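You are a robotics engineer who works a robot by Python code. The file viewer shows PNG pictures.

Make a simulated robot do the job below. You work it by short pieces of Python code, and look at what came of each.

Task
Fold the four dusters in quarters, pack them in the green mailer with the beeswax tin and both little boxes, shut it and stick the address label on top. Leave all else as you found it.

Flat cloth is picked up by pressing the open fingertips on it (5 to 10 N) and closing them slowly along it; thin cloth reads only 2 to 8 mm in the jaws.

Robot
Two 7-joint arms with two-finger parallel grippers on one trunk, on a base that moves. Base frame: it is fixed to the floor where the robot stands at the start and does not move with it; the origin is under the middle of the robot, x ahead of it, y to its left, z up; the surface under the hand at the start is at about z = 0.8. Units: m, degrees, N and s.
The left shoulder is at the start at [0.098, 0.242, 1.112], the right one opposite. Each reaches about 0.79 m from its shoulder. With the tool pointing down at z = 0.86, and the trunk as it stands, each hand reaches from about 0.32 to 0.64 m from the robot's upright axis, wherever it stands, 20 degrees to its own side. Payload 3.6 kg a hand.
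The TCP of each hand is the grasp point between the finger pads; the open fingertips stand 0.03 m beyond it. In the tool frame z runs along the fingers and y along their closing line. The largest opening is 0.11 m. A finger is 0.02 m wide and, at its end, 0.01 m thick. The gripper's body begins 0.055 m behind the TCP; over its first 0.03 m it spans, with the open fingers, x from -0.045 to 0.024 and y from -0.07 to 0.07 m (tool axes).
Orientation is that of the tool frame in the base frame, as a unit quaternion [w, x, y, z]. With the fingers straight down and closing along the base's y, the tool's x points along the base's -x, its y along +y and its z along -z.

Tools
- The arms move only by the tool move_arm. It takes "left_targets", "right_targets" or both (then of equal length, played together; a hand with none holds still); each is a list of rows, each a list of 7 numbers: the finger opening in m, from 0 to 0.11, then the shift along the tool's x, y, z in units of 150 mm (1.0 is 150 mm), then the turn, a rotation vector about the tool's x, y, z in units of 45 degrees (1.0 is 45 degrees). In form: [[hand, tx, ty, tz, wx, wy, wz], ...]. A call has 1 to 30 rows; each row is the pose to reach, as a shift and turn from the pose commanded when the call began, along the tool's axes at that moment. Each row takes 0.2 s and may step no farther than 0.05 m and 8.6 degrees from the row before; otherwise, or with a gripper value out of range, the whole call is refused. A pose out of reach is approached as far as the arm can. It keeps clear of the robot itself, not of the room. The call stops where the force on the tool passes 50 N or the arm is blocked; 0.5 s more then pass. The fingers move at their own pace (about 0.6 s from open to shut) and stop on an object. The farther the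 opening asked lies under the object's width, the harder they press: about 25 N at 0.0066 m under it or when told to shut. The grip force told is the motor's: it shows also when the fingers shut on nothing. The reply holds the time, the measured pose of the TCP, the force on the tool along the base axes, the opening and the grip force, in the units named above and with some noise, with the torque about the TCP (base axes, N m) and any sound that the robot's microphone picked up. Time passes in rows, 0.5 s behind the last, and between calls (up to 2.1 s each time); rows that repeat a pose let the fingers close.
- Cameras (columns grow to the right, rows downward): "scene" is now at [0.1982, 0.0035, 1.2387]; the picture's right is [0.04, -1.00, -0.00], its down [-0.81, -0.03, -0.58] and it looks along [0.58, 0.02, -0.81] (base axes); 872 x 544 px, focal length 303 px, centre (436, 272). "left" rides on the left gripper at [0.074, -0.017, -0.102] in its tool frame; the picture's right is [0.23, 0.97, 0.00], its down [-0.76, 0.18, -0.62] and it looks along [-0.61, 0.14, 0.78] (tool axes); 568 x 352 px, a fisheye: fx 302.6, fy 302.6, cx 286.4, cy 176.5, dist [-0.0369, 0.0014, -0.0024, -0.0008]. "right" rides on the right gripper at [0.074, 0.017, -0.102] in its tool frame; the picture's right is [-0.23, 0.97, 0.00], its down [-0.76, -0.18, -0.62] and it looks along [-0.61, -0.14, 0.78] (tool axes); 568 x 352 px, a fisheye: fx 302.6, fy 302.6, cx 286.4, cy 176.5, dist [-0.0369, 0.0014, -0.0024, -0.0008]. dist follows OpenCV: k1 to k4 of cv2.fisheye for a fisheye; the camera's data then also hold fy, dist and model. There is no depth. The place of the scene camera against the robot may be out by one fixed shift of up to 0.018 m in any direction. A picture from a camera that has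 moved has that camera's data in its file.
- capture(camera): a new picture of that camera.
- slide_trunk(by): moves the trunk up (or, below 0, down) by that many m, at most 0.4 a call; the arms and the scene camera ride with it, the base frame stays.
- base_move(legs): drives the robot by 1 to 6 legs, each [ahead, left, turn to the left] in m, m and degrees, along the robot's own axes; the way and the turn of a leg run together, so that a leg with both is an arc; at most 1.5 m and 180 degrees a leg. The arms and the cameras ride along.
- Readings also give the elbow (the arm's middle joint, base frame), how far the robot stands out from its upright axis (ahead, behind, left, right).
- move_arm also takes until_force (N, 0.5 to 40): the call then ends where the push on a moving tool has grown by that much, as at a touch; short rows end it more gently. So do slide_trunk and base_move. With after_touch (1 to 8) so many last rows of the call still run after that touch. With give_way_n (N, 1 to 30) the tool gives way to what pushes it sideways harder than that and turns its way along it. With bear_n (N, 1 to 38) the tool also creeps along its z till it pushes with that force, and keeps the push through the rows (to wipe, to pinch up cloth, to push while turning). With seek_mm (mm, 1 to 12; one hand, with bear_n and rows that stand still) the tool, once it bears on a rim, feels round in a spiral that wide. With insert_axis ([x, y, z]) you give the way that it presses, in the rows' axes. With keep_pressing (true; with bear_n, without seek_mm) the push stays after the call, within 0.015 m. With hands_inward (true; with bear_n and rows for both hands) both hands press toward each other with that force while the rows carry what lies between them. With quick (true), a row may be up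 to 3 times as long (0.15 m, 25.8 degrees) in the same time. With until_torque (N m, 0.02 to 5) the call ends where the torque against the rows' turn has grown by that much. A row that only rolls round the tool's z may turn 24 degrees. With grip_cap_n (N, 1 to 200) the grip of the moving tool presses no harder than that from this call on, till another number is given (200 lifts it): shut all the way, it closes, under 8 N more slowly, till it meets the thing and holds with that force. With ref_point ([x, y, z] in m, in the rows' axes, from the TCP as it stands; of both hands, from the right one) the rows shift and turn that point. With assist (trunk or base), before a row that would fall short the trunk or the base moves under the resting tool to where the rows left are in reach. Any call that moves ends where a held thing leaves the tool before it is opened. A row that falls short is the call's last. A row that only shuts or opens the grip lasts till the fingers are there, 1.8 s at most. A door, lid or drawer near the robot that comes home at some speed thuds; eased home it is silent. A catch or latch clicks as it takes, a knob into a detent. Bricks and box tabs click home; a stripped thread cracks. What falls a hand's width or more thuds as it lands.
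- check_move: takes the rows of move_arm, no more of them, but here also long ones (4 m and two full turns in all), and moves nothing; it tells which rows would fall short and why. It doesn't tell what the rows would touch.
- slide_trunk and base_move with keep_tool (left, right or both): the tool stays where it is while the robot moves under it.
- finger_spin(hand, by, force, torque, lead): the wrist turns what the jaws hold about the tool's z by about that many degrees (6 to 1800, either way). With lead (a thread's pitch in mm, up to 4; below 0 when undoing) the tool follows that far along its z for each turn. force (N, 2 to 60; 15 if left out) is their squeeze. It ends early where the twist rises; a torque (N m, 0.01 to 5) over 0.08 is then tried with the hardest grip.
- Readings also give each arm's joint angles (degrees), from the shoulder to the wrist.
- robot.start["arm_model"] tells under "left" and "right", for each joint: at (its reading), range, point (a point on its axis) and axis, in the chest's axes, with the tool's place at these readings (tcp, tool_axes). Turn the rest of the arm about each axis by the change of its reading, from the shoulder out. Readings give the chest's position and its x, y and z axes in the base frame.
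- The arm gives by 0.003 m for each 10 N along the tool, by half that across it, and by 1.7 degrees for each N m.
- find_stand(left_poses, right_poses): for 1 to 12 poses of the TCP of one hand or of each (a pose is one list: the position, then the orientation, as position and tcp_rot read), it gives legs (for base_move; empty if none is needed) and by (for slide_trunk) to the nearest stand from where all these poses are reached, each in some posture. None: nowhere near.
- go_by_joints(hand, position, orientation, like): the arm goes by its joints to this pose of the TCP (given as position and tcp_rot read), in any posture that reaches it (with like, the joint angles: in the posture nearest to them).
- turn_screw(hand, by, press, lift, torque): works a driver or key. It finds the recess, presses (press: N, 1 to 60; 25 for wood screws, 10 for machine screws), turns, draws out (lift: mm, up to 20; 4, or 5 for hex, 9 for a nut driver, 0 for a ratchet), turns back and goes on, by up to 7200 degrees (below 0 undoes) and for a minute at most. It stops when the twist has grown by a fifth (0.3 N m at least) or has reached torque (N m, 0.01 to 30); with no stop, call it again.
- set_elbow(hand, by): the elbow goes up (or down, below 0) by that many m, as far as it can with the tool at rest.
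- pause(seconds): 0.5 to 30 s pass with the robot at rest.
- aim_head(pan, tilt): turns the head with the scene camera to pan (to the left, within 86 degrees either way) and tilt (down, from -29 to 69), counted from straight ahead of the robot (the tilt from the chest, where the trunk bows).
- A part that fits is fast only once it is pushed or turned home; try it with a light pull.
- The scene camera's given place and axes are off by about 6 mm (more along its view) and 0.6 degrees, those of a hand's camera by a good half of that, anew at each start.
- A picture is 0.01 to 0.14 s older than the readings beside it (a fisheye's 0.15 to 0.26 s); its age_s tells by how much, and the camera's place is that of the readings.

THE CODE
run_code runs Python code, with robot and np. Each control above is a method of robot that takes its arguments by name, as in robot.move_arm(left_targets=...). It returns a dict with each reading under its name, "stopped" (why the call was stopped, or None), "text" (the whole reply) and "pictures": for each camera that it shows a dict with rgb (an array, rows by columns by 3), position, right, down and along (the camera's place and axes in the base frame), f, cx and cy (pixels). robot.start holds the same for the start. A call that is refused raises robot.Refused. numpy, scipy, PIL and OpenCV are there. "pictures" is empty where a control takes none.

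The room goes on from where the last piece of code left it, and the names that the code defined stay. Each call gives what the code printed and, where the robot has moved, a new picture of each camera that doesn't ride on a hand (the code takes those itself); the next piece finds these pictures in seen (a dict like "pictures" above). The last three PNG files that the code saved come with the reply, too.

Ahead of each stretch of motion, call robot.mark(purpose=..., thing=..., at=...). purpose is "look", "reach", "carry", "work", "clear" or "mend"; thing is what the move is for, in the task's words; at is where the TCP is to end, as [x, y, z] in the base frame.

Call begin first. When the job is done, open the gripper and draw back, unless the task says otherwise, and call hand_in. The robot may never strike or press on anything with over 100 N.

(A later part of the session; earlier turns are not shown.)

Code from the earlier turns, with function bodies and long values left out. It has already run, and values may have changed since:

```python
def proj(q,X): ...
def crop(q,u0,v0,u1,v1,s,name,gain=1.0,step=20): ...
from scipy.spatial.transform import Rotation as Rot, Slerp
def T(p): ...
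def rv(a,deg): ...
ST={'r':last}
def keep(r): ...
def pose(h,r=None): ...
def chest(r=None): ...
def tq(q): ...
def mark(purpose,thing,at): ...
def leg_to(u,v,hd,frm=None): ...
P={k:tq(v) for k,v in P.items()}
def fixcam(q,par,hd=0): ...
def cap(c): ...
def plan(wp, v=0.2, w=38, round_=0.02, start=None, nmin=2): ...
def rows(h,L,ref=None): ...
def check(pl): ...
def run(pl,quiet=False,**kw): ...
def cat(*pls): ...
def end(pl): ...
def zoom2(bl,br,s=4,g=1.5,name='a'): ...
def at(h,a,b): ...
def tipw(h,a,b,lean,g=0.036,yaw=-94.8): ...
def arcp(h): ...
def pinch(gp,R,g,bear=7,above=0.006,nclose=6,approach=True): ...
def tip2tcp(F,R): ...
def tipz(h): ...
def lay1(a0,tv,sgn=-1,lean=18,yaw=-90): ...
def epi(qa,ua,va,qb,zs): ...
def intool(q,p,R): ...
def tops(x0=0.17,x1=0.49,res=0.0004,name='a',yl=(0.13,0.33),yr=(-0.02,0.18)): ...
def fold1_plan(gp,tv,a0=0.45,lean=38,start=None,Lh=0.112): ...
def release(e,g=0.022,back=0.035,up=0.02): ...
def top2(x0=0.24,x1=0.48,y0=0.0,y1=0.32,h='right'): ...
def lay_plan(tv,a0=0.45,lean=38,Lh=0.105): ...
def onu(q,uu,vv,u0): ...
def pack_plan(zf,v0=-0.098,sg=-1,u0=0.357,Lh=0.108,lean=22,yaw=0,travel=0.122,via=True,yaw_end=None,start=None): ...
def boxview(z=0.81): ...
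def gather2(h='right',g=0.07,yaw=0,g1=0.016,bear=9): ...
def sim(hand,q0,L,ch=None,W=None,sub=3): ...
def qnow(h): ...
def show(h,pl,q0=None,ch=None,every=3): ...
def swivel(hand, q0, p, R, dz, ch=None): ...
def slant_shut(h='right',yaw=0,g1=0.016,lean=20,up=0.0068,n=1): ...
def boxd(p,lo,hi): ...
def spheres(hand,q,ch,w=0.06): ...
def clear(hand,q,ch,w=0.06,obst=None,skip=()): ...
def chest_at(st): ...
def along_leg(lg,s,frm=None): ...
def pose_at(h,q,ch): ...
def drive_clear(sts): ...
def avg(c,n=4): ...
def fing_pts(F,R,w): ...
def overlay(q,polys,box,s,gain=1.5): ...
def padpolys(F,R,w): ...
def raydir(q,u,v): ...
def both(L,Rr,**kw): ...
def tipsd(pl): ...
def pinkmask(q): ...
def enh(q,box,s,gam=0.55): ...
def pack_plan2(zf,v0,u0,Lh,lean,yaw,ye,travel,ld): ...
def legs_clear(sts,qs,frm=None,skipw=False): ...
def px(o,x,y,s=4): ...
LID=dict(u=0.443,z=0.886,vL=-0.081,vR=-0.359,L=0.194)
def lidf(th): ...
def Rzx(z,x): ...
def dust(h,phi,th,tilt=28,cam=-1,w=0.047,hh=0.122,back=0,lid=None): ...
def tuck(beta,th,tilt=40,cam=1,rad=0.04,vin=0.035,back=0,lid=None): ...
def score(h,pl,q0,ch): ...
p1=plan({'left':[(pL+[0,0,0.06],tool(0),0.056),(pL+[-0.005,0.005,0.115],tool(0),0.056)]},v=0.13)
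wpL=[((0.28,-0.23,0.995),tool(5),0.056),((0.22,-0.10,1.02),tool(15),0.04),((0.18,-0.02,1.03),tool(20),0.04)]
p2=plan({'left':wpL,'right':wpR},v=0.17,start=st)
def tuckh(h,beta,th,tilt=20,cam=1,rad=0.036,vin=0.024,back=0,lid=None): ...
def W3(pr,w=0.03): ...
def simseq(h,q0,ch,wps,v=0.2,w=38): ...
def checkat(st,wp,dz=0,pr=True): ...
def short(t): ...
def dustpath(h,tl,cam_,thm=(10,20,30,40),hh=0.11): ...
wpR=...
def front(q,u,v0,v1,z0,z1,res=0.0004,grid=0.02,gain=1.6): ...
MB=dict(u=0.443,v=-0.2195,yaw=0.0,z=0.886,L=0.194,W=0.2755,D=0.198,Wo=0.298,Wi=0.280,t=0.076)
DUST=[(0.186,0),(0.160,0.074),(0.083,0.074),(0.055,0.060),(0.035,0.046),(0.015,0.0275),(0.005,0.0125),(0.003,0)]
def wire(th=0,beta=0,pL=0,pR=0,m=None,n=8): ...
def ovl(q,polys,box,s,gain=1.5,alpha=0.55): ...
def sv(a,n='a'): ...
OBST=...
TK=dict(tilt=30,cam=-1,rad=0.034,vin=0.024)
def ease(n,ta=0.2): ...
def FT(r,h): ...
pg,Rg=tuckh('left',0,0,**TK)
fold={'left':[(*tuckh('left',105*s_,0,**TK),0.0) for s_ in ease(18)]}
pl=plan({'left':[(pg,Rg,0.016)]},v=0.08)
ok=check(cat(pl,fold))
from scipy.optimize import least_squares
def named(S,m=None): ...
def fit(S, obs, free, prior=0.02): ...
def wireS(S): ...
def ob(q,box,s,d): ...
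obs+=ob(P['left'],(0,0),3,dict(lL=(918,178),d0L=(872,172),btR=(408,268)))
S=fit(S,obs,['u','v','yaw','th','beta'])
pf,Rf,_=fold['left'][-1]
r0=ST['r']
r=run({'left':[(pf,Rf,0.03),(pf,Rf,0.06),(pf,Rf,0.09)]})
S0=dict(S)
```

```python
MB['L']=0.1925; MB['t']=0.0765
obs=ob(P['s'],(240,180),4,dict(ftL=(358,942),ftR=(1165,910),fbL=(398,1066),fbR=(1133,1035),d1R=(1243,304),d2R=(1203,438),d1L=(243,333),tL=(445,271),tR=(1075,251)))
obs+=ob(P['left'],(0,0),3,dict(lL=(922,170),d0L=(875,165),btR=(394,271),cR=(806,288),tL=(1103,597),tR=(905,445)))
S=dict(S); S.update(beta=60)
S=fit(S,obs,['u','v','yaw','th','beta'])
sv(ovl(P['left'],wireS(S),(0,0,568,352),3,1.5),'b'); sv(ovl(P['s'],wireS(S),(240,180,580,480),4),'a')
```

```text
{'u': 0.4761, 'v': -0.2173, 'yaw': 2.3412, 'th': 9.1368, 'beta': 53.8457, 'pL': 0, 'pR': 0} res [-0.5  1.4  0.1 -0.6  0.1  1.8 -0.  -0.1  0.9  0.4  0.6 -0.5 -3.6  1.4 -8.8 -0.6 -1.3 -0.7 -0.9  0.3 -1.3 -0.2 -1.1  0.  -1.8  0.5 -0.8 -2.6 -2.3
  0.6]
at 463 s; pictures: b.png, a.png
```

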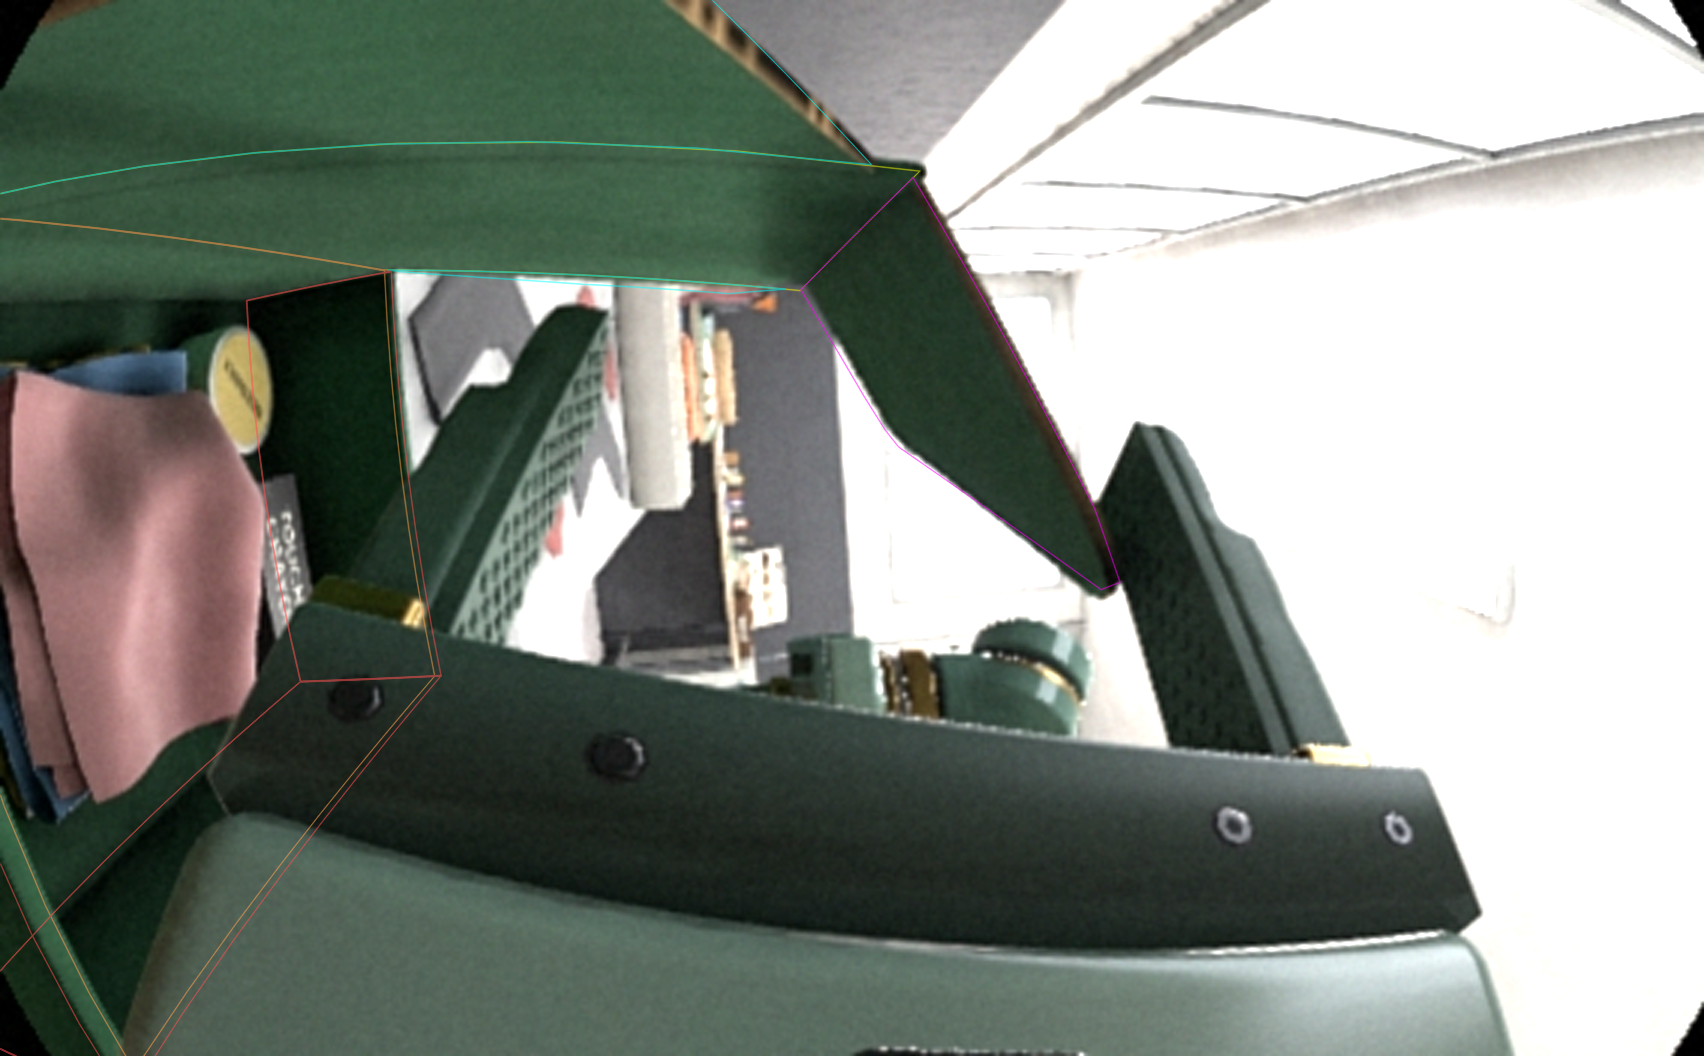

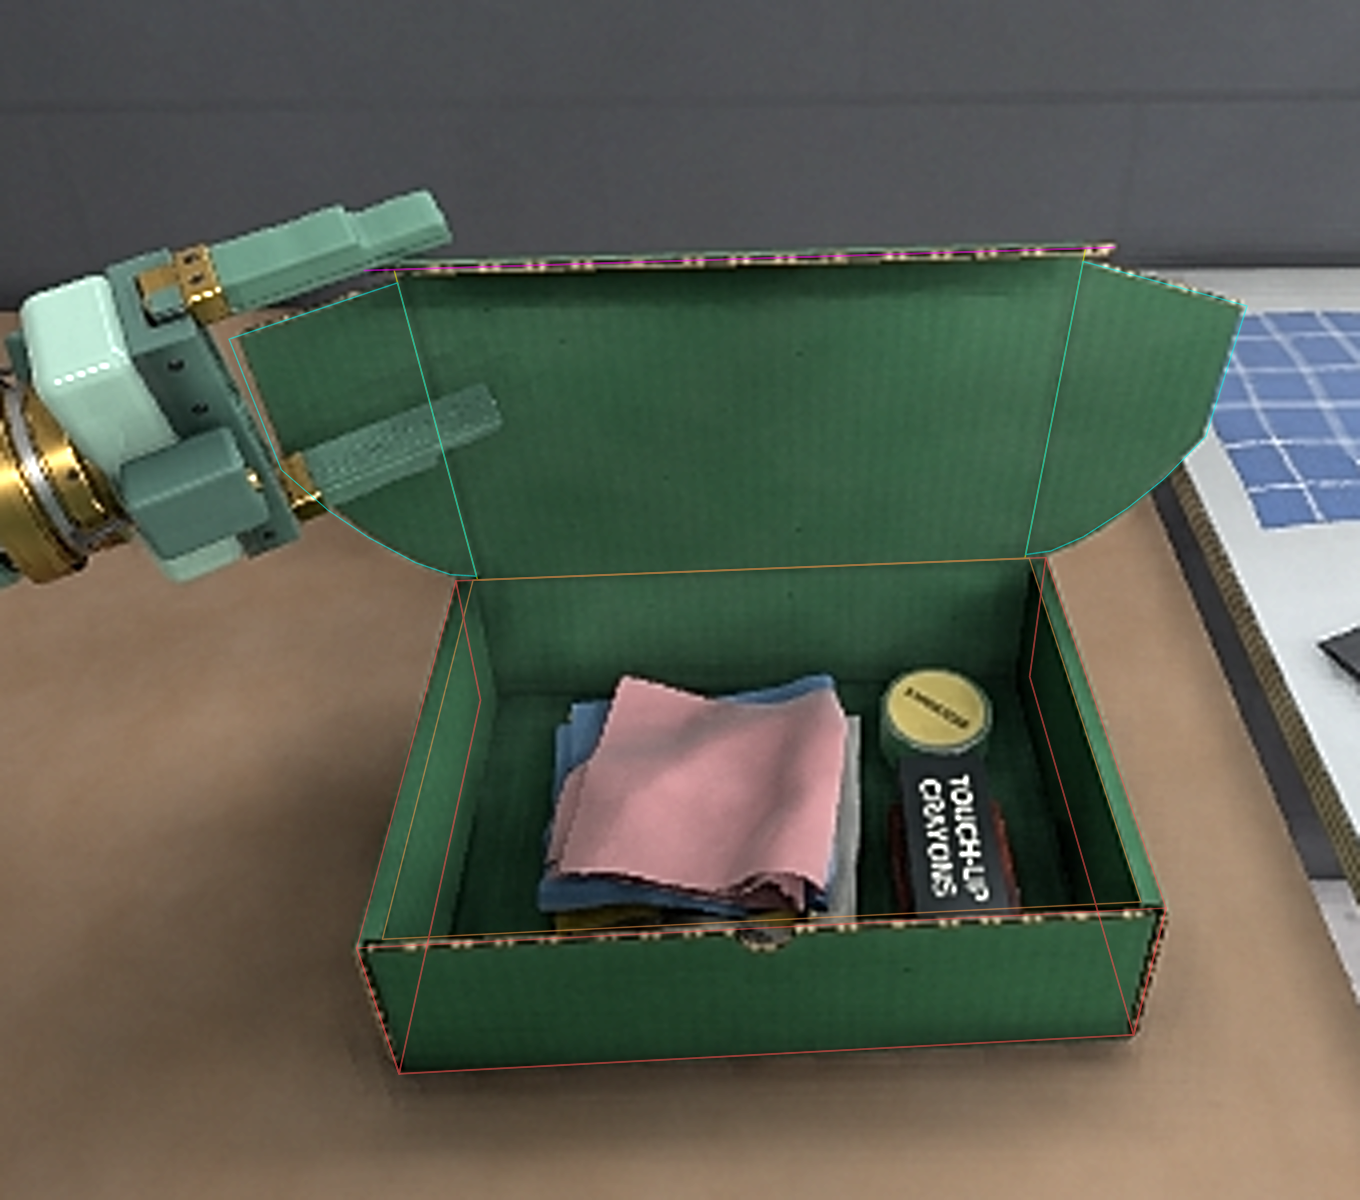

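```python
p_,R_=pose('left'); tk=np.array(wireS(S)[1][0]); loc=(tk-p_)@R_
for x in loc[4:28:2]: print(np.round(x,4))
print(R_.round(2))
fs=[FT(keep(robot.capture(camera='left')),'left') for _ in range(5)]; print(np.mean([f[0] for f in fs],0),np.mean([f[1] for f in fs],0))
crop(P['left'],330,130,430,220,11,'b',2.5); crop(P['s'],310,220,380,270,16,'a',1.8)
```

```text
[0.0232 0.0147 0.0127]
[0.0142 0.0239 0.0082]
[0.0052 0.033  0.0036]
[0.0019 0.0356 0.0037]
[-0.0014  0.0382  0.0039]
[-0.0047  0.0408  0.004 ]
[-0.008   0.0433  0.0042]
[-0.0109  0.0444  0.0071]
[-0.0138  0.0454  0.01  ]
[-0.0166  0.0465  0.0129]
[-0.0195  0.0475  0.0157]
[-0.0451  0.0468  0.0649]
[[ 0.84 -0.26  0.48]
 [ 0.5   0.   -0.87]
 [ 0.23  0.97  0.13]]
Traceback (most recent call last):
  File "code181", line 4, in <module>
    fs=[FT(keep(robot.capture(camera='left')),'left') for _ in range(5)]; print(np.mean([f[0] for f in fs],0),np.mean([f[1] for f in fs],0))
        ~~^^^^^^^^^^^^^^^^^^^^^^^^^^^^^^^^^^^^^^^^^^^
  File "code177", line 6, in FT
    k=[x for x in r if x.startswith(h) and 'torque' in x][0]; return np.round(T(r[h+'_wrist_force']),2),np.round(T(r[k]),3)
      ~~~~~~~~~~~~~~~~~~~~~~~~~~~~~~~~~~~~~~~~~~~~~~~~~~~^^^
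IndexError: list index out of range
at 463 s; pictures: none, as the robot has not moved
```

```python
from scipy.spatial import cKDTree
from matplotlib.path import Path as MPath
def LF(S):  # box-local -> table
    return rv([0,0,1],S['yaw']),np.array([S['u'],S['v'],0])
def cloud(S,parts=('lid','tuck','dL','dR','tray'),d=0.004):
    m=MB; eh,en=lidf(S['th']); ev=np.array([0,1.,0]); O=np.array([0,0,m['z']]); W,L=m['W']/2,m['L']; out={}
    def grid(a0,a1,b0,b1): 
        A,Bb=np.meshgrid(np.linspace(a0,a1,int((a1-a0)/d)+2),np.linspace(b0,b1,int((b1-b0)/d)+2)); return A.ravel()[:,None],Bb.ravel()[:,None]
    A,Bb=grid(0,L,-W,W); out['lid']=O+A*eh+Bb*ev
    b=np.radians(S['beta']); er=np.cos(b)*eh+np.sin(b)*en; A,Bb=grid(0,m['t'],-W+0.005,W-0.005)
    k=(np.maximum(A-(m['t']-0.022),0)**2+np.maximum(abs(Bb)-(W-0.027),0)**2<=0.0222**2)[:,0]; out['tuck']=(O+eh*L+A*er+Bb*ev)[k]
    A,Bb=grid(0,0.186,0,0.074); hs=[x[0] for x in DUST][::-1]; ws=[x[1] for x in DUST][::-1]; k=(Bb[:,0]<=np.interp(A[:,0],hs,ws)+1e-4)
    for s,n in ((1,'L'),(-1,'R')):
        f=np.radians(S['p'+n]); ew=np.cos(f)*ev*s+np.sin(f)*en; out['d'+n]=(O+ev*s*W+A*eh+Bb*ew)[k]
    t=[]; A,Bb=grid(-m['D'],0,0.8,m['z'])
    for s in (1,-1):
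        for y in (m['Wo']/2,m['Wi']/2): t.append(np.c_[A,0*A+s*y,Bb])
    A,Bb=grid(-m['Wo']/2,m['Wo']/2,0.8,m['z'])
    for x in (0,-m['D']): t.append(np.c_[0*A+x,A,Bb])
    out['tray']=np.vstack(t); Rz,off=LF(S)
    return {k:out[k]@Rz.T+off for k in parts}
def handboxes(h,w):
    cy=0.017 if h=='right' else -0.017
    Bx={'body':((-0.026,-0.068,-0.125),(0.026,0.068,-0.055)),'bump':((-0.046,-0.02,-0.11),(-0.024,0.02,-0.055)),'neck':((-0.042,-0.042,-0.19),(0.042,0.042,-0.115)),'cam':((0.052,cy-0.025,-0.145),(0.112,cy+0.025,-0.088)),'arm':((0.03,cy-0.012,-0.15),(0.07,cy+0.012,-0.12))}
    for s,n in ((1,'f+'),(-1,'f-')):
        y0,y1,y2=s*w/2,s*(w/2+0.010),s*(w/2+0.016)
        Bx[n]=((-0.01,min(y0,y1),0.004),(0.01,max(y0,y1),0.03)); Bx[n+'u']=((-0.0105,min(y0,y2),-0.055),(0.0105,max(y0,y2),0.005))
    return Bx
def hclear(h,p,R,w,cl,skip=()):
    best=(9,'','')
    for k,pts in cl.items():
        loc=(pts-p)@R
        for n,(lo,hi) in handboxes(h,w).items():
            if (k,n[:2]) in skip or (k,'*') in skip: continue
            dd=np.maximum(np.array(lo)-loc,loc-np.array(hi)); d=np.where((dd<0).all(1),dd.max(1),np.linalg.norm(np.maximum(dd,0),axis=1)).min()
            if d<best[0]: best=(round(float(d),4),k,n)
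    return best
def dustS(h,S,phi,th,tilt,cam,w=0.052,hh=0.12,back=0):
    lid=dict(u=0,z=MB['z'],vL=MB['W']/2,vR=-MB['W']/2,L=MB['L']); p,R=dust(h,phi,th,tilt,cam,w,hh,back,lid); Rz,off=LF(S); return Rz@p+off,Rz@R
def slerp2(Ra,Rb,s): return Slerp([0,1],Rot.from_matrix([Ra,Rb]))(s).as_matrix()
Sg=dict(S); Sg.update(th=5,u=0.477,yaw=2.0)
pLp,RLp=dustS('left',Sg,0,5,45,-1,back=0.06); pRp,RRp=dustS('right',Sg,0,5,52,1,hh=0.115,back=0.07)
out1=p_-R_[:,2]*0.05+R_[:,1]*0.012
p1=plan({'left':[(out1,Rf,0.11)]},v=0.09)
wpL=[((0.39,0.01,1.075),slerp2(Rf,RLp,0.45),0.05),(pLp,RLp,0.035)]
wpR=[((0.36,-0.495,1.05),slerp2(pose('right')[1],RRp,0.6),0.035),(pRp,RRp,0.035)]
p2=plan({'left':wpL,'right':wpR},v=0.18,w=40,start={'left':end(p1)['left'],'right':(*pose('right'),0.03)})
for th_ in (0,9):
    Sx=dict(S); Sx.update(th=th_,beta=40); cl=cloud(Sx)
    for h in ('left','right'): print(th_,h,[hclear(h,p,R,w,cl)[0] for p,R,w in p2[h]])
print(pLp,pRp)
check(cat(p1,{'left':p2['left']})); check({'right':p2['right']})
for h,pl in (('left',cat(p1,{'left':p2['left']})),('right',p2)):
    s,o=score(h,pl,qnow(h),chest()); print(h,s,o[-1][0].round(),min(clear(h,x[0],chest(),0.05,{k:OBST[k] for k in ('table','disp')}) for x in o))
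```

```text
Traceback (most recent call last):
  File "code182", line 2, in <module>
    from matplotlib.path import Path as MPath
ModuleNotFoundError: No module named 'matplotlib'
at 463 s; pictures: none, as the robot has not moved
```

```python
def LF(S):  # box-local -> table
    return rv([0,0,1],S['yaw']),np.array([S['u'],S['v'],0])
def cloud(S,parts=('lid','tuck','dL','dR','tray'),d=0.004):
    m=MB; eh,en=lidf(S['th']); ev=np.array([0,1.,0]); O=np.array([0,0,m['z']]); W,L=m['W']/2,m['L']; out={}
    def grid(a0,a1,b0,b1): 
        A,Bb=np.meshgrid(np.linspace(a0,a1,int((a1-a0)/d)+2),np.linspace(b0,b1,int((b1-b0)/d)+2)); return A.ravel()[:,None],Bb.ravel()[:,None]
    A,Bb=grid(0,L,-W,W); out['lid']=O+A*eh+Bb*ev
    b=np.radians(S['beta']); er=np.cos(b)*eh+np.sin(b)*en; A,Bb=grid(0,m['t'],-W+0.005,W-0.005)
    k=(np.maximum(A-(m['t']-0.022),0)**2+np.maximum(abs(Bb)-(W-0.027),0)**2<=0.0222**2)[:,0]; out['tuck']=(O+eh*L+A*er+Bb*ev)[k]
    A,Bb=grid(0,0.186,0,0.074); hs=[x[0] for x in DUST][::-1]; ws=[x[1] for x in DUST][::-1]; k=(Bb[:,0]<=np.interp(A[:,0],hs,ws)+1e-4)
    for s,n in ((1,'L'),(-1,'R')):
        f=np.radians(S['p'+n]); ew=np.cos(f)*ev*s+np.sin(f)*en; out['d'+n]=(O+ev*s*W+A*eh+Bb*ew)[k]
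    t=[]; A,Bb=grid(-m['D'],0,0.8,m['z'])
    for s in (1,-1):
        for y in (m['Wo']/2,m['Wi']/2): t.append(np.c_[A,0*A+s*y,Bb])
    A,Bb=grid(-m['Wo']/2,m['Wo']/2,0.8,m['z'])
    for x in (0,-m['D']): t.append(np.c_[0*A+x,A,Bb])
    out['tray']=np.vstack(t); Rz,off=LF(S)
    return {k:out[k]@Rz.T+off for k in parts}
def handboxes(h,w):
    cy=0.017 if h=='right' else -0.017
    Bx={'body':((-0.026,-0.068,-0.125),(0.026,0.068,-0.055)),'bump':((-0.046,-0.02,-0.11),(-0.024,0.02,-0.055)),'neck':((-0.042,-0.042,-0.19),(0.042,0.042,-0.115)),'cam':((0.052,cy-0.025,-0.145),(0.112,cy+0.025,-0.088)),'arm':((0.03,cy-0.012,-0.15),(0.07,cy+0.012,-0.12))}
    for s,n in ((1,'f+'),(-1,'f-')):
        y0,y1,y2=s*w/2,s*(w/2+0.010),s*(w/2+0.016)
        Bx[n]=((-0.01,min(y0,y1),0.004),(0.01,max(y0,y1),0.03)); Bx[n+'u']=((-0.0105,min(y0,y2),-0.055),(0.0105,max(y0,y2),0.005))
    return Bx
def hclear(h,p,R,w,cl,skip=()):
    best=(9,'','')
    for k,pts in cl.items():
        loc=(pts-p)@R
        for n,(lo,hi) in handboxes(h,w).items():
            if (k,n[:2]) in skip or (k,'*') in skip: continue
            dd=np.maximum(np.array(lo)-loc,loc-np.array(hi)); d=np.where((dd<0).all(1),dd.max(1),np.linalg.norm(np.maximum(dd,0),axis=1)).min()
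            if d<best[0]: best=(round(float(d),4),k,n)
    return best
def dustS(h,S,phi,th,tilt,cam,w=0.052,hh=0.12,back=0):
    lid=dict(u=0,z=MB['z'],vL=MB['W']/2,vR=-MB['W']/2,L=MB['L']); p,R=dust(h,phi,th,tilt,cam,w,hh,back,lid); Rz,off=LF(S); return Rz@p+off,Rz@R
def slerp2(Ra,Rb,s): return Slerp([0,1],Rot.from_matrix([Ra,Rb]))(s).as_matrix()
Sg=dict(S); Sg.update(th=5,u=0.477,yaw=2.0)
pLp,RLp=dustS('left',Sg,0,5,45,-1,back=0.06); pRp,RRp=dustS('right',Sg,0,5,52,1,hh=0.115,back=0.07)
out1=p_-R_[:,2]*0.05+R_[:,1]*0.012
p1=plan({'left':[(out1,Rf,0.11)]},v=0.09)
wpL=[((0.39,0.01,1.075),slerp2(Rf,RLp,0.45),0.05),(pLp,RLp,0.035)]
wpR=[((0.36,-0.495,1.05),slerp2(pose('right')[1],RRp,0.6),0.035),(pRp,RRp,0.035)]
p2=plan({'left':wpL,'right':wpR},v=0.18,w=40,start={'left':end(p1)['left'],'right':(*pose('right'),0.03)})
for th_ in (0,9):
    Sx=dict(S); Sx.update(th=th_,beta=40); cl=cloud(Sx)
    for h in ('left','right'): print(th_,h,[hclear(h,p,R,w,cl)[0] for p,R,w in p2[h]])
print(pLp,pRp)
check(cat(p1,{'left':p2['left']})); check({'right':p2['right']})
for h,pl in (('left',cat(p1,{'left':p2['left']})),('right',p2)):
    s,o=score(h,pl,qnow(h),chest()); print(h,s,o[-1][0].round(),min(clear(h,x[0],chest(),0.05,{k:OBST[k] for k in ('table','disp')}) for x in o))
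```

```text
0 left [0.0558, 0.0541, 0.0549, 0.0582, 0.061, 0.0593, 0.0523, 0.0435, 0.035, 0.0274, 0.022, 0.0198, 0.0183, 0.0181, 0.0186]
0 right [0.1122, 0.1153, 0.1244, 0.1292, 0.1174, 0.1111, 0.1051, 0.0903, 0.0756, 0.06, 0.045, 0.0316, 0.0229, 0.0226, 0.0231]
9 left [0.0289, 0.0318, 0.0352, 0.0416, 0.0428, 0.0427, 0.0353, 0.0288, 0.0244, 0.0216, 0.0223, 0.0222, 0.0195, 0.0181, 0.0182]
9 right [0.1122, 0.1153, 0.1136, 0.1041, 0.0994, 0.0959, 0.0828, 0.0686, 0.0531, 0.0385, 0.0265, 0.0218, 0.0234, 0.0256, 0.0236]
[0.4522 0.0354 1.0689] [ 0.4689 -0.4691  1.0791]
check: 20 rows every row is in reach
check: 15 rows every row is in reach
left {'m': 19, 'j': 5, 'q6': 62, 'err': np.float64(0.0), 'step': 10, 'elz': np.float64(0.89)} [  92.   37.  -50.   54.  144. -117.  -32.] (0.092, 'table', 'fore')
right {'m': 19, 'j': 4, 'q6': 103, 'err': np.float64(0.0), 'step': 7, 'elz': np.float64(1.18)} [ 111.   34.  -90.   46.  -85.  106. -113.] (0.167, 'table', 'finger')
at 463 s; pictures: scene
```

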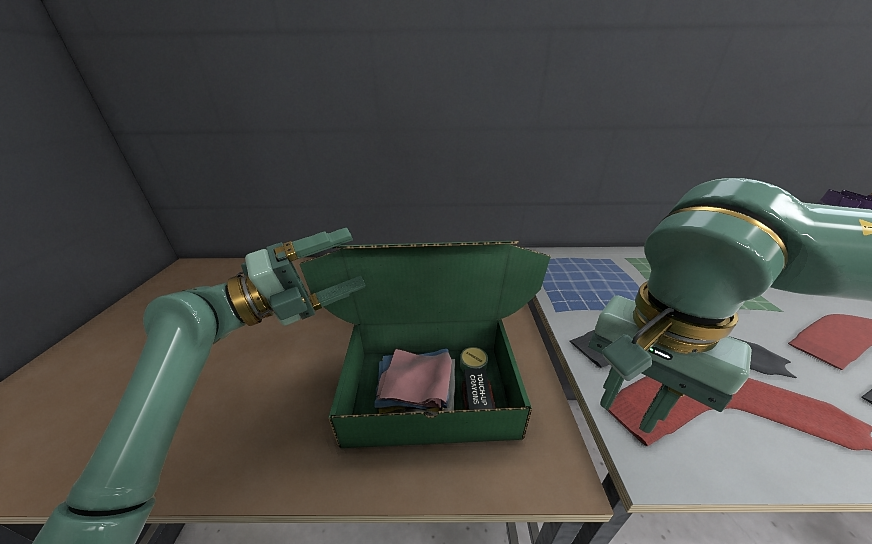

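```python
mark('clear','green mailer',out1)
r=run(p1); print('free',FT(r,'left'))
P['left']=avg('left',3); P['s']=avg('scene',3)
sv(ovl(P['left'],wireS(S),(0,0,568,352),3,1.5),'b'); sv(ovl(P['s'],wireS(S),(240,180,580,480),4),'a')
```

```text
t 464.8 stopped None stand [-0.187 -0.228  0.4  ] chest z 1.1376 out [0.59, 0.31, 0.45, 0.55]
  L [ 0.3668 -0.0435  1.0718] z [ 0.48 -0.87  0.13] x [0.84 0.5  0.22] w 0.11 g 0.0 F [-2.9 -1.8 -0.3] el [0.04 0.15 0.89] q [  34   26   -1  108  118  -64 -133]
  R [ 0.2204 -0.4519  0.9998] z [ 0.  0. -1.] x [-0.73  0.69  0.  ] w 0.0302 g 0.1 F [ 0.1 -0.1 -0.3] el [ 0.09 -0.71  1.19] q [ 121   57 -101  127 -112  107 -101]
  >> left joints allow a turn about the tool's z of: [50.0, -350.0]
  >> stops so far: 1, the hardest at 60 N
free (array([-2.9 , -1.77, -0.3 ]), array([-0.055,  0.026,  0.44 ]))
at 465 s; pictures: scene, b.png, a.png
```

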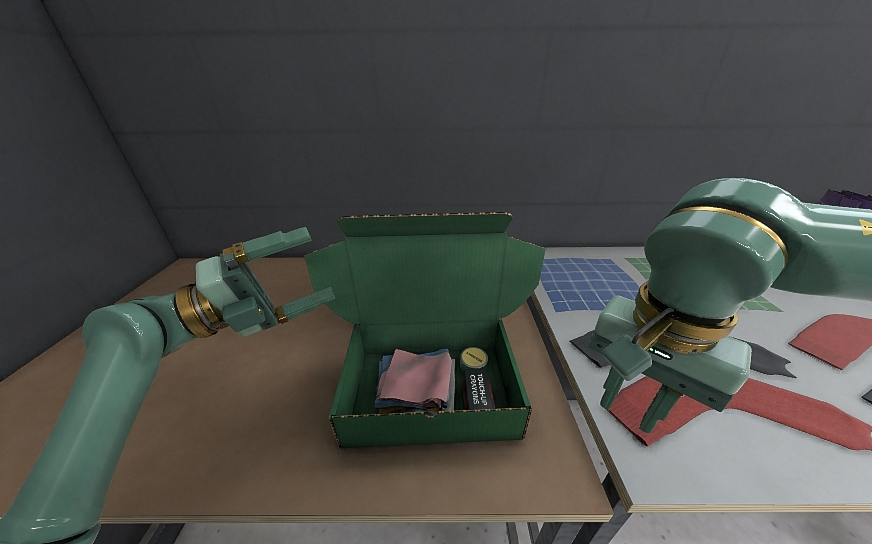

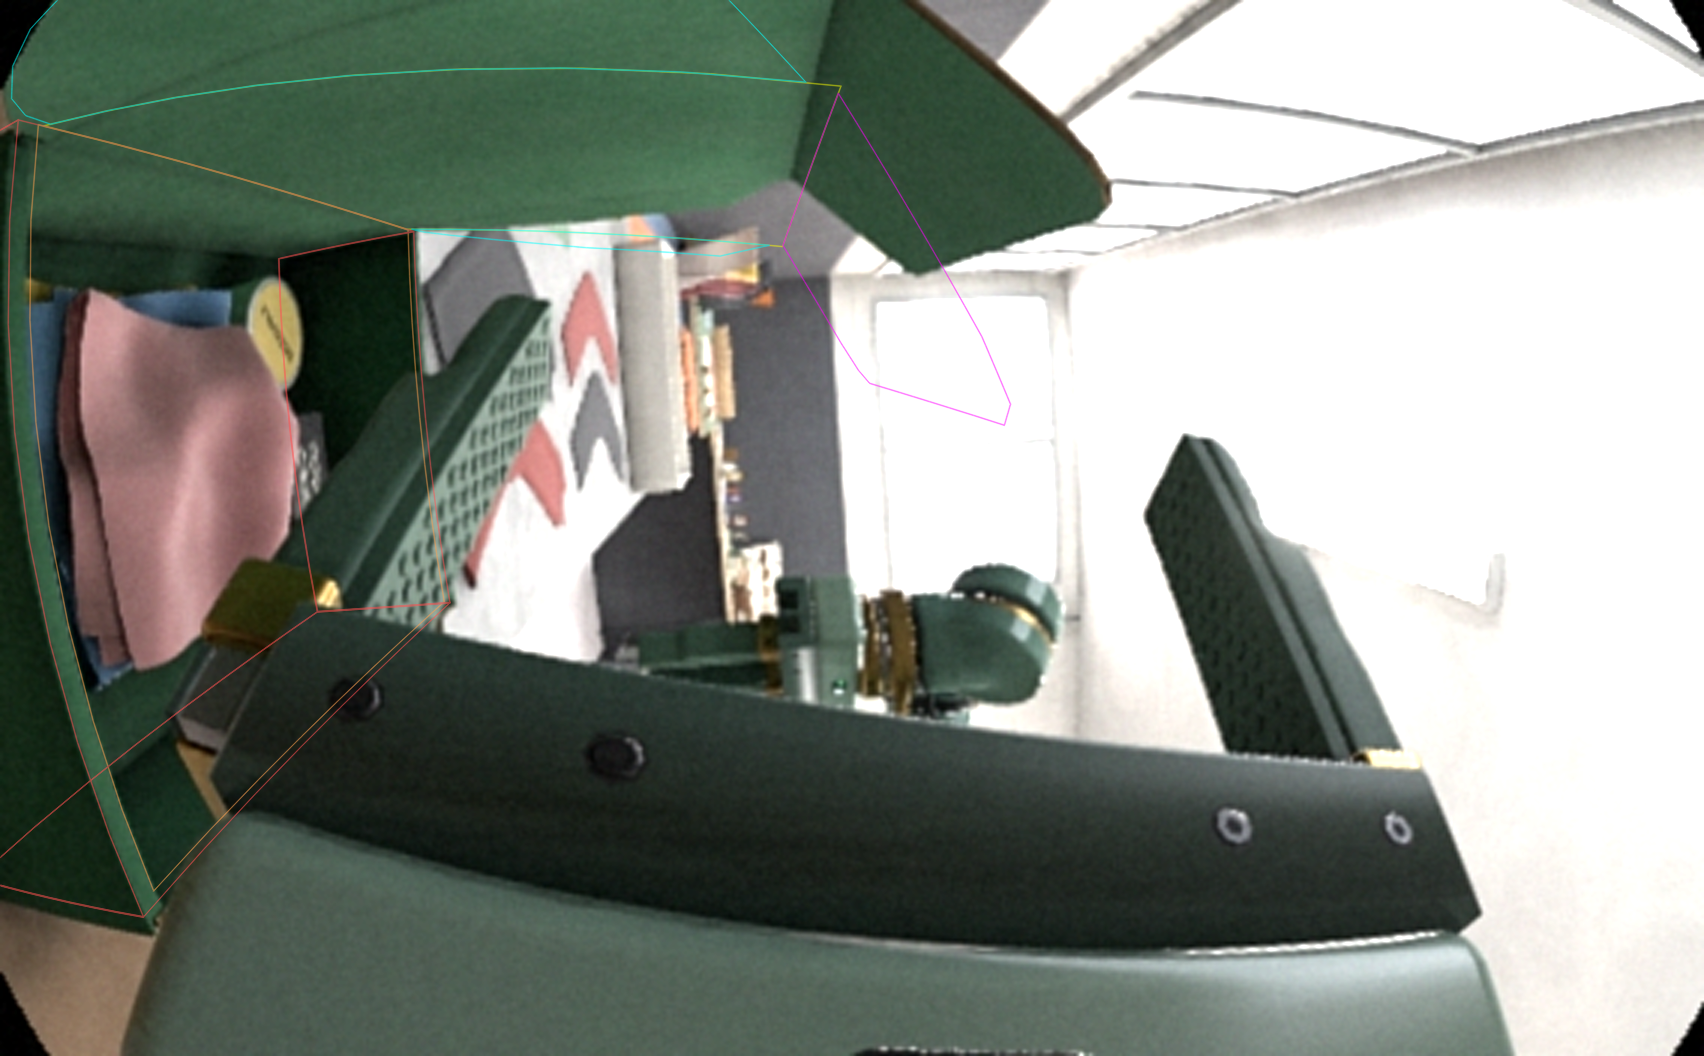

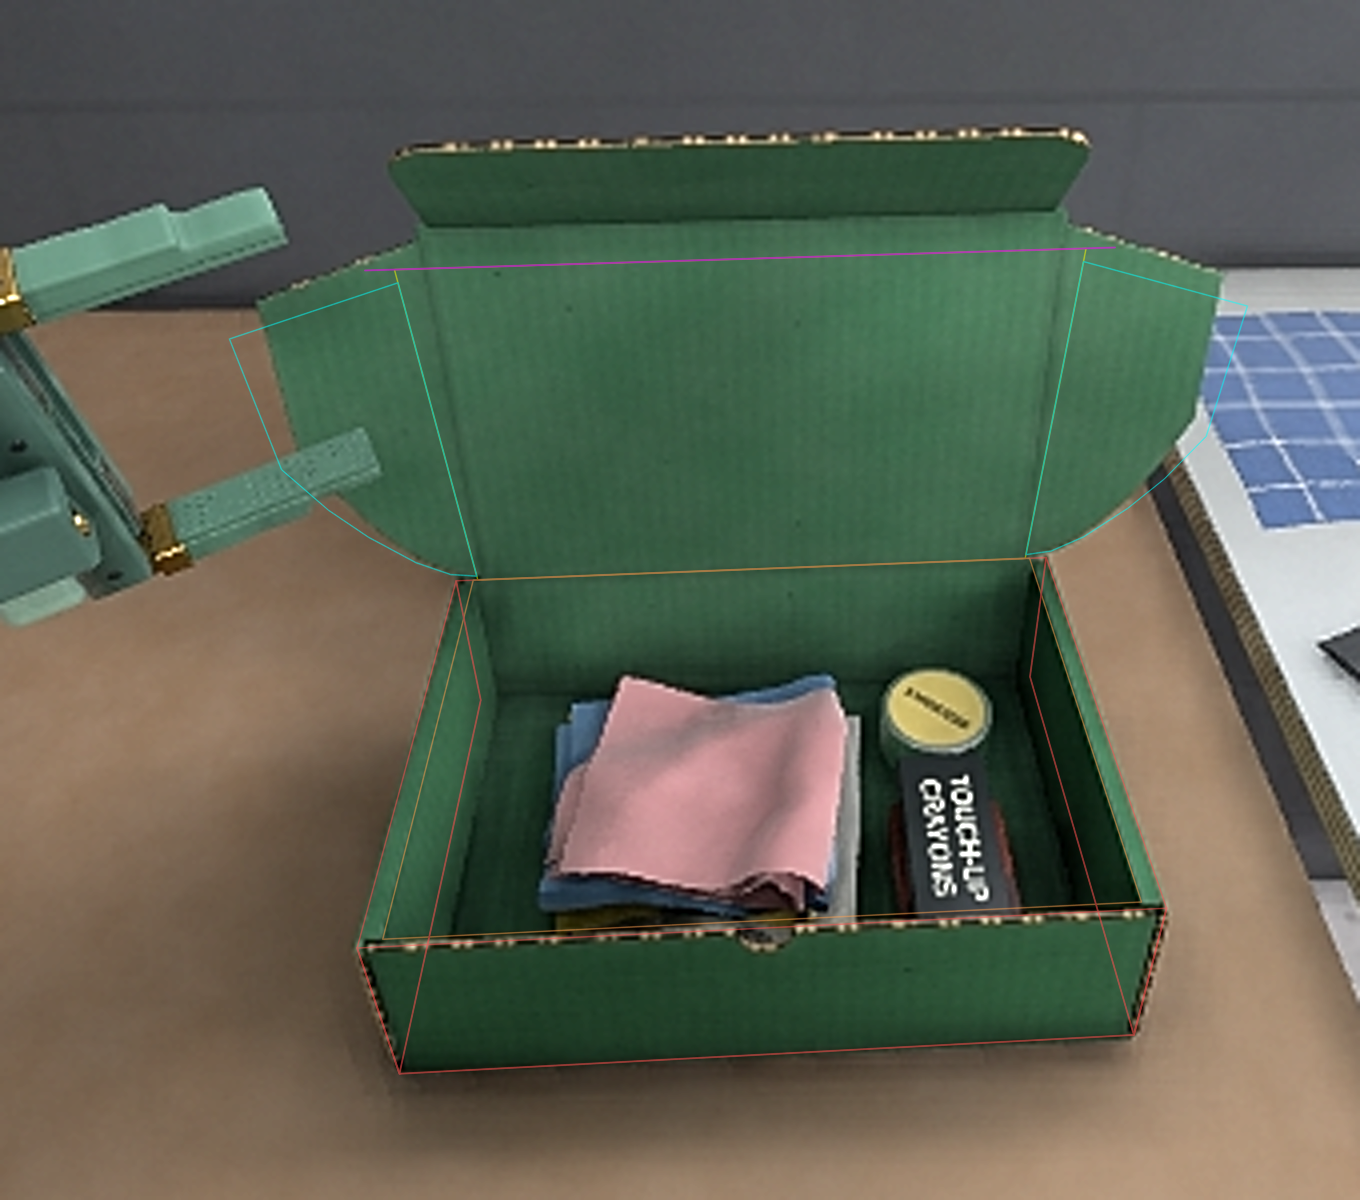

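```python
obs=ob(P['s'],(240,180),4,dict(ftL=(358,942),ftR=(1165,910),fbL=(398,1066),fbR=(1133,1035),d1R=(1223,272),d2R=(1193,418),d1L=(257,302),cL=(425,228),cR=(1058,211)))
obs+=ob(P['left'],(0,0),3,dict(btR=(417,231),cR=(793,180),tL=(1103,213),tR=(922,273)))
S=dict(S); S.update(beta=45,th=0)
S=fit(S,obs,['u','v','yaw','th','beta'])
pLp,RLp=dustS('left',S,0,S['th'],45,-1,back=0.055); pRp,RRp=dustS('right',S,0,S['th'],52,1,hh=0.115,back=0.06)
wpL=[((0.40,0.01,1.075),slerp2(Rf,RLp,0.45),0.05),(pLp,RLp,0.035)]
wpR=[((0.37,-0.495,1.05),slerp2(pose('right')[1],RRp,0.6),0.035),(pRp,RRp,0.035)]
p2=plan({'left':wpL,'right':wpR},v=0.18,w=40)
cl=cloud(S)
for h in ('left','right'): print(h,[hclear(h,p,R,w,cl)[0] for p,R,w in p2[h]])
print(pLp,pRp); check(p2)
for h in ('left','right'):
    s,o=score(h,p2,qnow(h),chest()); print(h,s,o[-1][0].round())
```

```text
{'u': 0.4771, 'v': -0.2176, 'yaw': 2.2025, 'th': 0.2575, 'beta': 40.3788, 'pL': 0, 'pR': 0} res [-0.2  0.6  0.1 -0.9  0.3  1.  -0.1 -0.5  1.1  0.4  1.1 -0.1 -1.9  0.3 -0.6  0.2 -0.2 -0.  -1.2 -0.3 -2.9  1.2 -0.5 -3.2 -1.1  0.7]
left [0.0558, 0.0529, 0.0531, 0.0554, 0.0577, 0.0523, 0.0441, 0.035, 0.0267, 0.0192, 0.0153, 0.014, 0.0155, 0.0195, 0.0215]
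right [0.1122, 0.1149, 0.1243, 0.1222, 0.1093, 0.1017, 0.0952, 0.0793, 0.0646, 0.0481, 0.0319, 0.0177, 0.0129, 0.0171, 0.0214]
[0.4667 0.032  1.0661] [ 0.4857 -0.4626  1.0719]
check: 15 rows every row is in reach
left {'m': 16, 'j': 5, 'q6': 62, 'err': np.float64(0.0), 'step': 12, 'elz': np.float64(0.89)} [  96.   30.  -52.   40.  147. -123.  -32.]
right {'m': 16, 'j': 4, 'q6': 105, 'err': np.float64(0.0), 'step': 12, 'elz': np.float64(1.18)} [ 111.   20.  -96.   19.  -88.  121. -129.]
at 465 s; pictures: scene
```

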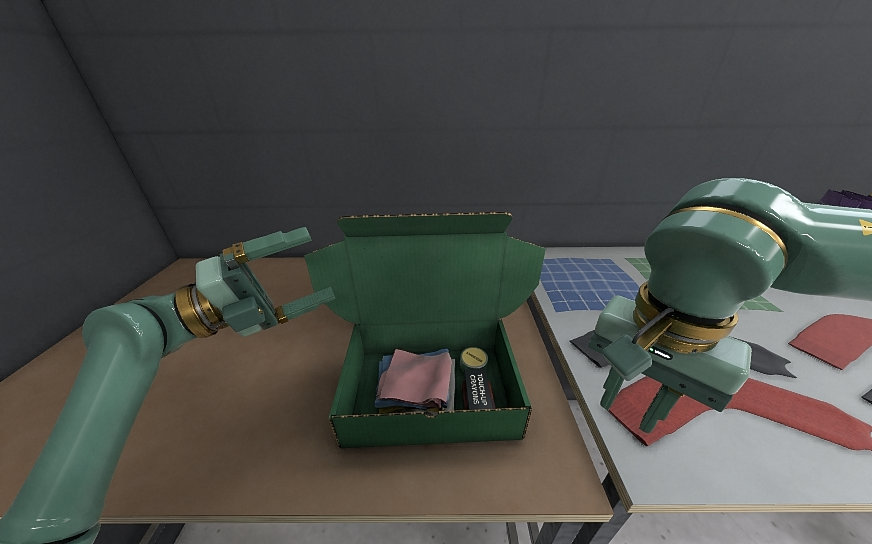

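```python
def pushR(S,phi,th,az,tht,tilt,g,w=0.052,hh=0.115):
    # right hand, jaws open by g, outer finger's tip edge on the flap's outer face
    Rz,off=LF(S); eh,en=lidf(th); f=np.radians(phi); ew=np.cos(f)*np.array([0,-1,0])+np.sin(f)*en; nin=-np.sin(f)*np.array([0,-1,0])+np.cos(f)*en
    R=Rz.T@dustS('right',S,az,tht,tilt,1)[1]; so=-np.sign(R[:,1]@nin)
    C=np.array([0,-MB['W']/2,MB['z']])+eh*hh+ew*w-nin*0.0012
    p=C-R@[0,so*g/2,0.03]; p-=nin*abs(R[:,0]@nin)*0.009
    return Rz@p+off,Rz@R
def tuckS(h,S,beta,th,tilt=0,cam=-1,rad=0.05,vin=0.02,back=0):
    lid=dict(u=0,z=MB['z'],vL=MB['W']/2,vR=-MB['W']/2,L=MB['L']); p,R=tuckh(h,beta,th,tilt,cam,rad,vin-0.002,back,lid); Rz,off=LF(S); return Rz@p+off,Rz@R
def seqs(S,tl=58,tr=45,phc=72,azf=60,thf=45,pitch=0.6,phf=92):
    L=[];Rr=[];St=[]
    for ph in np.linspace(0,phc,9):
        L.append((*dustS('left',S,ph,0,tl,-1),0.0024)); Rr.append((*dustS('right',S,ph,0,tr,1,hh=0.115),0.0024)); St.append((ph,0))
    for ph in np.linspace(phc,phf,4)[1:]:
        L.append((*dustS('left',S,ph,0,tl,-1),0.0024)); Rr.append((*pushR(S,ph,0,phc,0,tr,0.03),0.03)); St.append((ph,0))
    for th in np.linspace(0,thf,7)[1:]:
        L.append((*dustS('left',S,phf,th,tl,-1),0.0024)); Rr.append((*pushR(S,phf,th,phc+(azf-phc)*th/thf,th*pitch,tr,0.03),0.03)); St.append((phf,th))
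    return L,Rr,St
for kw in (dict(),dict(tr=40,pitch=0.55),dict(tr=45,pitch=0.8,azf=55),dict(tr=35,pitch=0.5,azf=55)):
    L,Rr,St=seqs(S,**kw); cL=[];cR=[]
    for a,b,(ph,th) in zip(L,Rr,St):
        Sx=dict(S); Sx.update(th=th,pL=ph,pR=ph); cl=cloud(Sx)
        cL.append(hclear('left',*a,cl,[('dL','f+'),('dL','f-')])); cR.append(hclear('right',*b,cl,[('dR','f+'),('dR','f-')]))
    print(kw,min(cL),min(cR),cR[11],cR[-1])
    for st_ in [(-0.187,-0.228,0.4),(-0.15,-0.228,0.4),(-0.15,-0.26,0.4)]:
        ch=chest_at(st_); out=[]
        for h,X in (('left',L),('right',Rr)):
            s,o,pl=simseq(h,qnow(h),ch,[p2[h][7],p2[h][-1]]+X); out.append((h[0],s['m'],s['j'],s['q6'],o[-1][0].round().astype(int).tolist()))
        print('  ',st_,out)
```

```text
{} (0.0249, 'tuck', 'bump') (0.016, 'tuck', 'cam') (0.0295, 'tuck', 'cam') (0.016, 'tuck', 'cam')
   (-0.187, -0.228, 0.4) [('l', 11, 4, 62, [81, 38, -103, 131, 27, -121, 143]), ('r', -38, 5, 57, [82, 55, -97, 132, -203, 64, 56])]
   (-0.15, -0.228, 0.4) [('l', 4, 4, 62, [82, 37, -108, 137, 32, -133, 152]), ('r', -45, 5, 57, [82, 57, -101, 139, -209, 71, 56])]
   (-0.15, -0.26, 0.4) [('l', 2, 4, 62, [76, 46, -103, 140, 22, -123, 142]), ('r', -47, 5, 58, [86, 49, -105, 138, -211, 79, 56])]
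{'tr': 40, 'pitch': 0.55} (0.0249, 'tuck', 'bump') (0.0209, 'tuck', 'cam') (0.0388, 'tuck', 'cam') (0.0209, 'tuck', 'cam')
   (-0.187, -0.228, 0.4) [('l', 11, 4, 62, [81, 38, -103, 131, 27, -121, 143]), ('r', -42, 5, 51, [77, 57, -94, 132, -207, 60, 58])]
   (-0.15, -0.228, 0.4) [('l', 4, 4, 62, [82, 37, -108, 137, 32, -133, 152]), ('r', -48, 5, 50, [77, 59, -98, 139, -213, 67, 58])]
   (-0.15, -0.26, 0.4) [('l', 2, 4, 62, [76, 46, -103, 140, 22, -123, 142]), ('r', -50, 5, 51, [80, 51, -101, 137, -215, 75, 57])]
{'tr': 45, 'pitch': 0.8, 'azf': 55} (0.0249, 'tuck', 'bump') (0.0238, 'tuck', 'cam') (0.0295, 'tuck', 'cam') (0.0238, 'tuck', 'cam')
   (-0.187, -0.228, 0.4) [('l', 11, 4, 62, [81, 38, -103, 131, 27, -121, 143]), ('r', -52, 5, 57, [76, 57, -96, 130, -216, 57, 58])]
   (-0.15, -0.228, 0.4) [('l', 4, 4, 62, [82, 37, -108, 137, 32, -133, 152]), ('r', -58, 5, 57, [76, 59, -101, 137, -223, 64, 57])]
   (-0.15, -0.26, 0.4) [('l', 2, 4, 62, [76, 46, -103, 140, 22, -123, 142]), ('r', -59, 5, 58, [80, 52, -106, 136, -224, 73, 56])]
{'tr': 35, 'pitch': 0.5, 'azf': 55} (0.0249, 'tuck', 'bump') (0.0289, 'tuck', 'cam') (0.0441, 'dR', 'body') (0.0289, 'tuck', 'cam')
   (-0.187, -0.228, 0.4) [('l', 11, 4, 62, [81, 38, -103, 131, 27, -121, 143]), ('r', -40, 5, 43, [70, 60, -87, 130, -205, 47, 59])]
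   (-0.15, -0.228, 0.4) [('l', 4, 4, 62, [82, 37, -108, 137, 32, -133, 152]), ('r', -47, 5, 42, [71, 62, -92, 137, -211, 53, 60])]
   (-0.15, -0.26, 0.4) [('l', 2, 4, 62, [76, 46, -103, 140, 22, -123, 142]), ('r', -48, 5, 44, [73, 55, -95, 136, -213, 61, 57])]
at 465 s; pictures: none, as the robot has not moved
```

```python
def seqs(S,tl=58,tr=45,phc=48,azf=30,thf=45,pitch=0.2,phf=92,g=0.045,th0=0):
    L=[];Rr=[];St=[]
    for ph in np.linspace(0,phc,7):
        L.append((*dustS('left',S,ph,th0,tl,-1),0.0024)); Rr.append((*dustS('right',S,ph,th0,tr,1,hh=0.115),0.0024)); St.append((ph,th0))
    for s_ in np.linspace(0,1,6)[1:]:
        ph=phc+(phf-phc)*s_; gg=0.0024+(g-0.0024)*s_
        L.append((*dustS('left',S,ph,th0,tl,-1),0.0024)); Rr.append((*pushR(S,ph,th0,phc,th0,tr,gg),gg)); St.append((ph,th0))
    for s_ in np.linspace(0,1,7)[1:]:
        th=th0+(thf-th0)*s_
        L.append((*dustS('left',S,phf,th,tl,-1),0.0024)); Rr.append((*pushR(S,phf,th,phc+(azf-phc)*s_,th0+(th-th0)*pitch,tr,g),g)); St.append((phf,th))
    return L,Rr,St
for kw in (dict(),dict(pitch=0),dict(pitch=0,azf=20),dict(pitch=0.3,azf=20),dict(pitch=0.3,azf=10,g=0.055),dict(pitch=0,azf=15,tr=40,g=0.05)):
    L,Rr,St=seqs(S,**kw); cR=[]; cI=[]
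    for a,b,(ph,th) in zip(L,Rr,St):
        Sx=dict(S); Sx.update(th=th,pL=ph,pR=ph); cl=cloud(Sx)
        cR.append(hclear('right',*b,cl,[('dR','f+'),('dR','f-')])); cI.append((hclear('right',*b,{'dR':cl['dR']},[('dR','f+')])[0],hclear('right',*b,{'dR':cl['dR']},[('dR','f-')])[0]))
    print(kw,min(cR),cR[-1],cI[7::2])
    for st_ in [(-0.187,-0.228,0.4),(-0.165,-0.228,0.4)]:
        ch=chest_at(st_); out=[]
        for h,X in (('right',Rr),):
            s,o,pl=simseq(h,qnow(h),ch,[p2[h][7],p2[h][-1]]+X); out.append((h[0],s['m'],s['j'],s['q6'],o[-1][0].round().astype(int).tolist(),o[-1][1].round(2)))
        print('  ',st_,out)
```

```text
{} (0.0246, 'tuck', 'cam') (0.0336, 'tray', 'f-') [(0.0054, 0.0013), (0.0146, 0.0013), (0.0257, 0.001), (0.0187, 0.0016), (0.0104, 0.0014), (0.0039, 0.0015)]
   (-0.187, -0.228, 0.4) [('r', 19, 4, 40, [91, 61, -90, 120, -116, 40, -12], array([ 0.08, -0.73,  1.1 ]))]
   (-0.165, -0.228, 0.4) [('r', 19, 4, 40, [91, 63, -91, 125, -120, 40, -8], array([ 0.09, -0.73,  1.1 ]))]
{'pitch': 0} (0.0218, 'tuck', 'body') (0.0218, 'tuck', 'body') [(0.0054, 0.0013), (0.0146, 0.0013), (0.0257, 0.001), (0.0168, 0.0018), (0.0079, 0.0015), (0.0013, 0.002)]
   (-0.187, -0.228, 0.4) [('r', 19, 4, 48, [93, 58, -88, 115, -104, 49, -20], array([ 0.09, -0.72,  1.11]))]
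   (-0.165, -0.228, 0.4) [('r', 19, 4, 48, [93, 61, -89, 120, -107, 48, -16], array([ 0.1 , -0.73,  1.11]))]
{'pitch': 0, 'azf': 20} (0.0258, 'tuck', 'cam') (0.0315, 'tuck', 'body') [(0.0054, 0.0013), (0.0146, 0.0013), (0.0257, 0.001), (0.0161, 0.0017), (0.0059, 0.0012), (-0.001, 0.0014)]
   (-0.187, -0.228, 0.4) [('r', 19, 4, 53, [91, 58, -86, 109, -91, 53, -43], array([ 0.1 , -0.72,  1.1 ]))]
   (-0.165, -0.228, 0.4) [('r', 19, 4, 51, [92, 60, -87, 115, -93, 52, -39], array([ 0.11, -0.72,  1.11]))]
{'pitch': 0.3, 'azf': 20} (0.0264, 'tray', 'f-') (0.0264, 'tray', 'f-') [(0.0054, 0.0013), (0.0146, 0.0013), (0.0257, 0.001), (0.019, 0.0014), (0.0111, 0.0016), (0.005, 0.0011)]
   (-0.187, -0.228, 0.4) [('r', 19, 4, 38, [90, 62, -90, 117, -102, 39, -36], array([ 0.08, -0.73,  1.1 ]))]
   (-0.165, -0.228, 0.4) [('r', 19, 4, 37, [90, 64, -91, 122, -106, 38, -31], array([ 0.09, -0.74,  1.1 ]))]
{'pitch': 0.3, 'azf': 10, 'g': 0.055} (0.0223, 'tray', 'f-') (0.0223, 'tray', 'f-') [(0.0074, 0.0013), (0.0206, 0.0013), (0.0357, 0.001), (0.0282, 0.0014), (0.0205, 0.0018), (0.0158, 0.0012)]
   (-0.187, -0.228, 0.4) [('r', 19, 4, 45, [89, 61, -87, 112, -89, 46, -59], array([ 0.08, -0.73,  1.1 ]))]
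   (-0.165, -0.228, 0.4) [('r', 19, 4, 44, [90, 63, -89, 117, -91, 44, -55], array([ 0.09, -0.73,  1.1 ]))]
{'pitch': 0, 'azf': 15, 'tr': 40, 'g': 0.05} (0.034, 'lid', 'f+u') (0.034, 'lid', 'f+u') [(0.0065, 0.0013), (0.0178, 0.001), (0.031, 0.001), (0.0218, 0.0013), (0.0107, 0.0016), (0.0036, 0.0012)]
   (-0.187, -0.228, 0.4) [('r', 19, 4, 47, [87, 59, -84, 106, -81, 53, -57], array([ 0.09, -0.72,  1.09]))]
   (-0.165, -0.228, 0.4) [('r', 19, 4, 46, [88, 61, -85, 112, -82, 50, -54], array([ 0.1 , -0.73,  1.1 ]))]
at 465 s; pictures: none, as the robot has not moved
```

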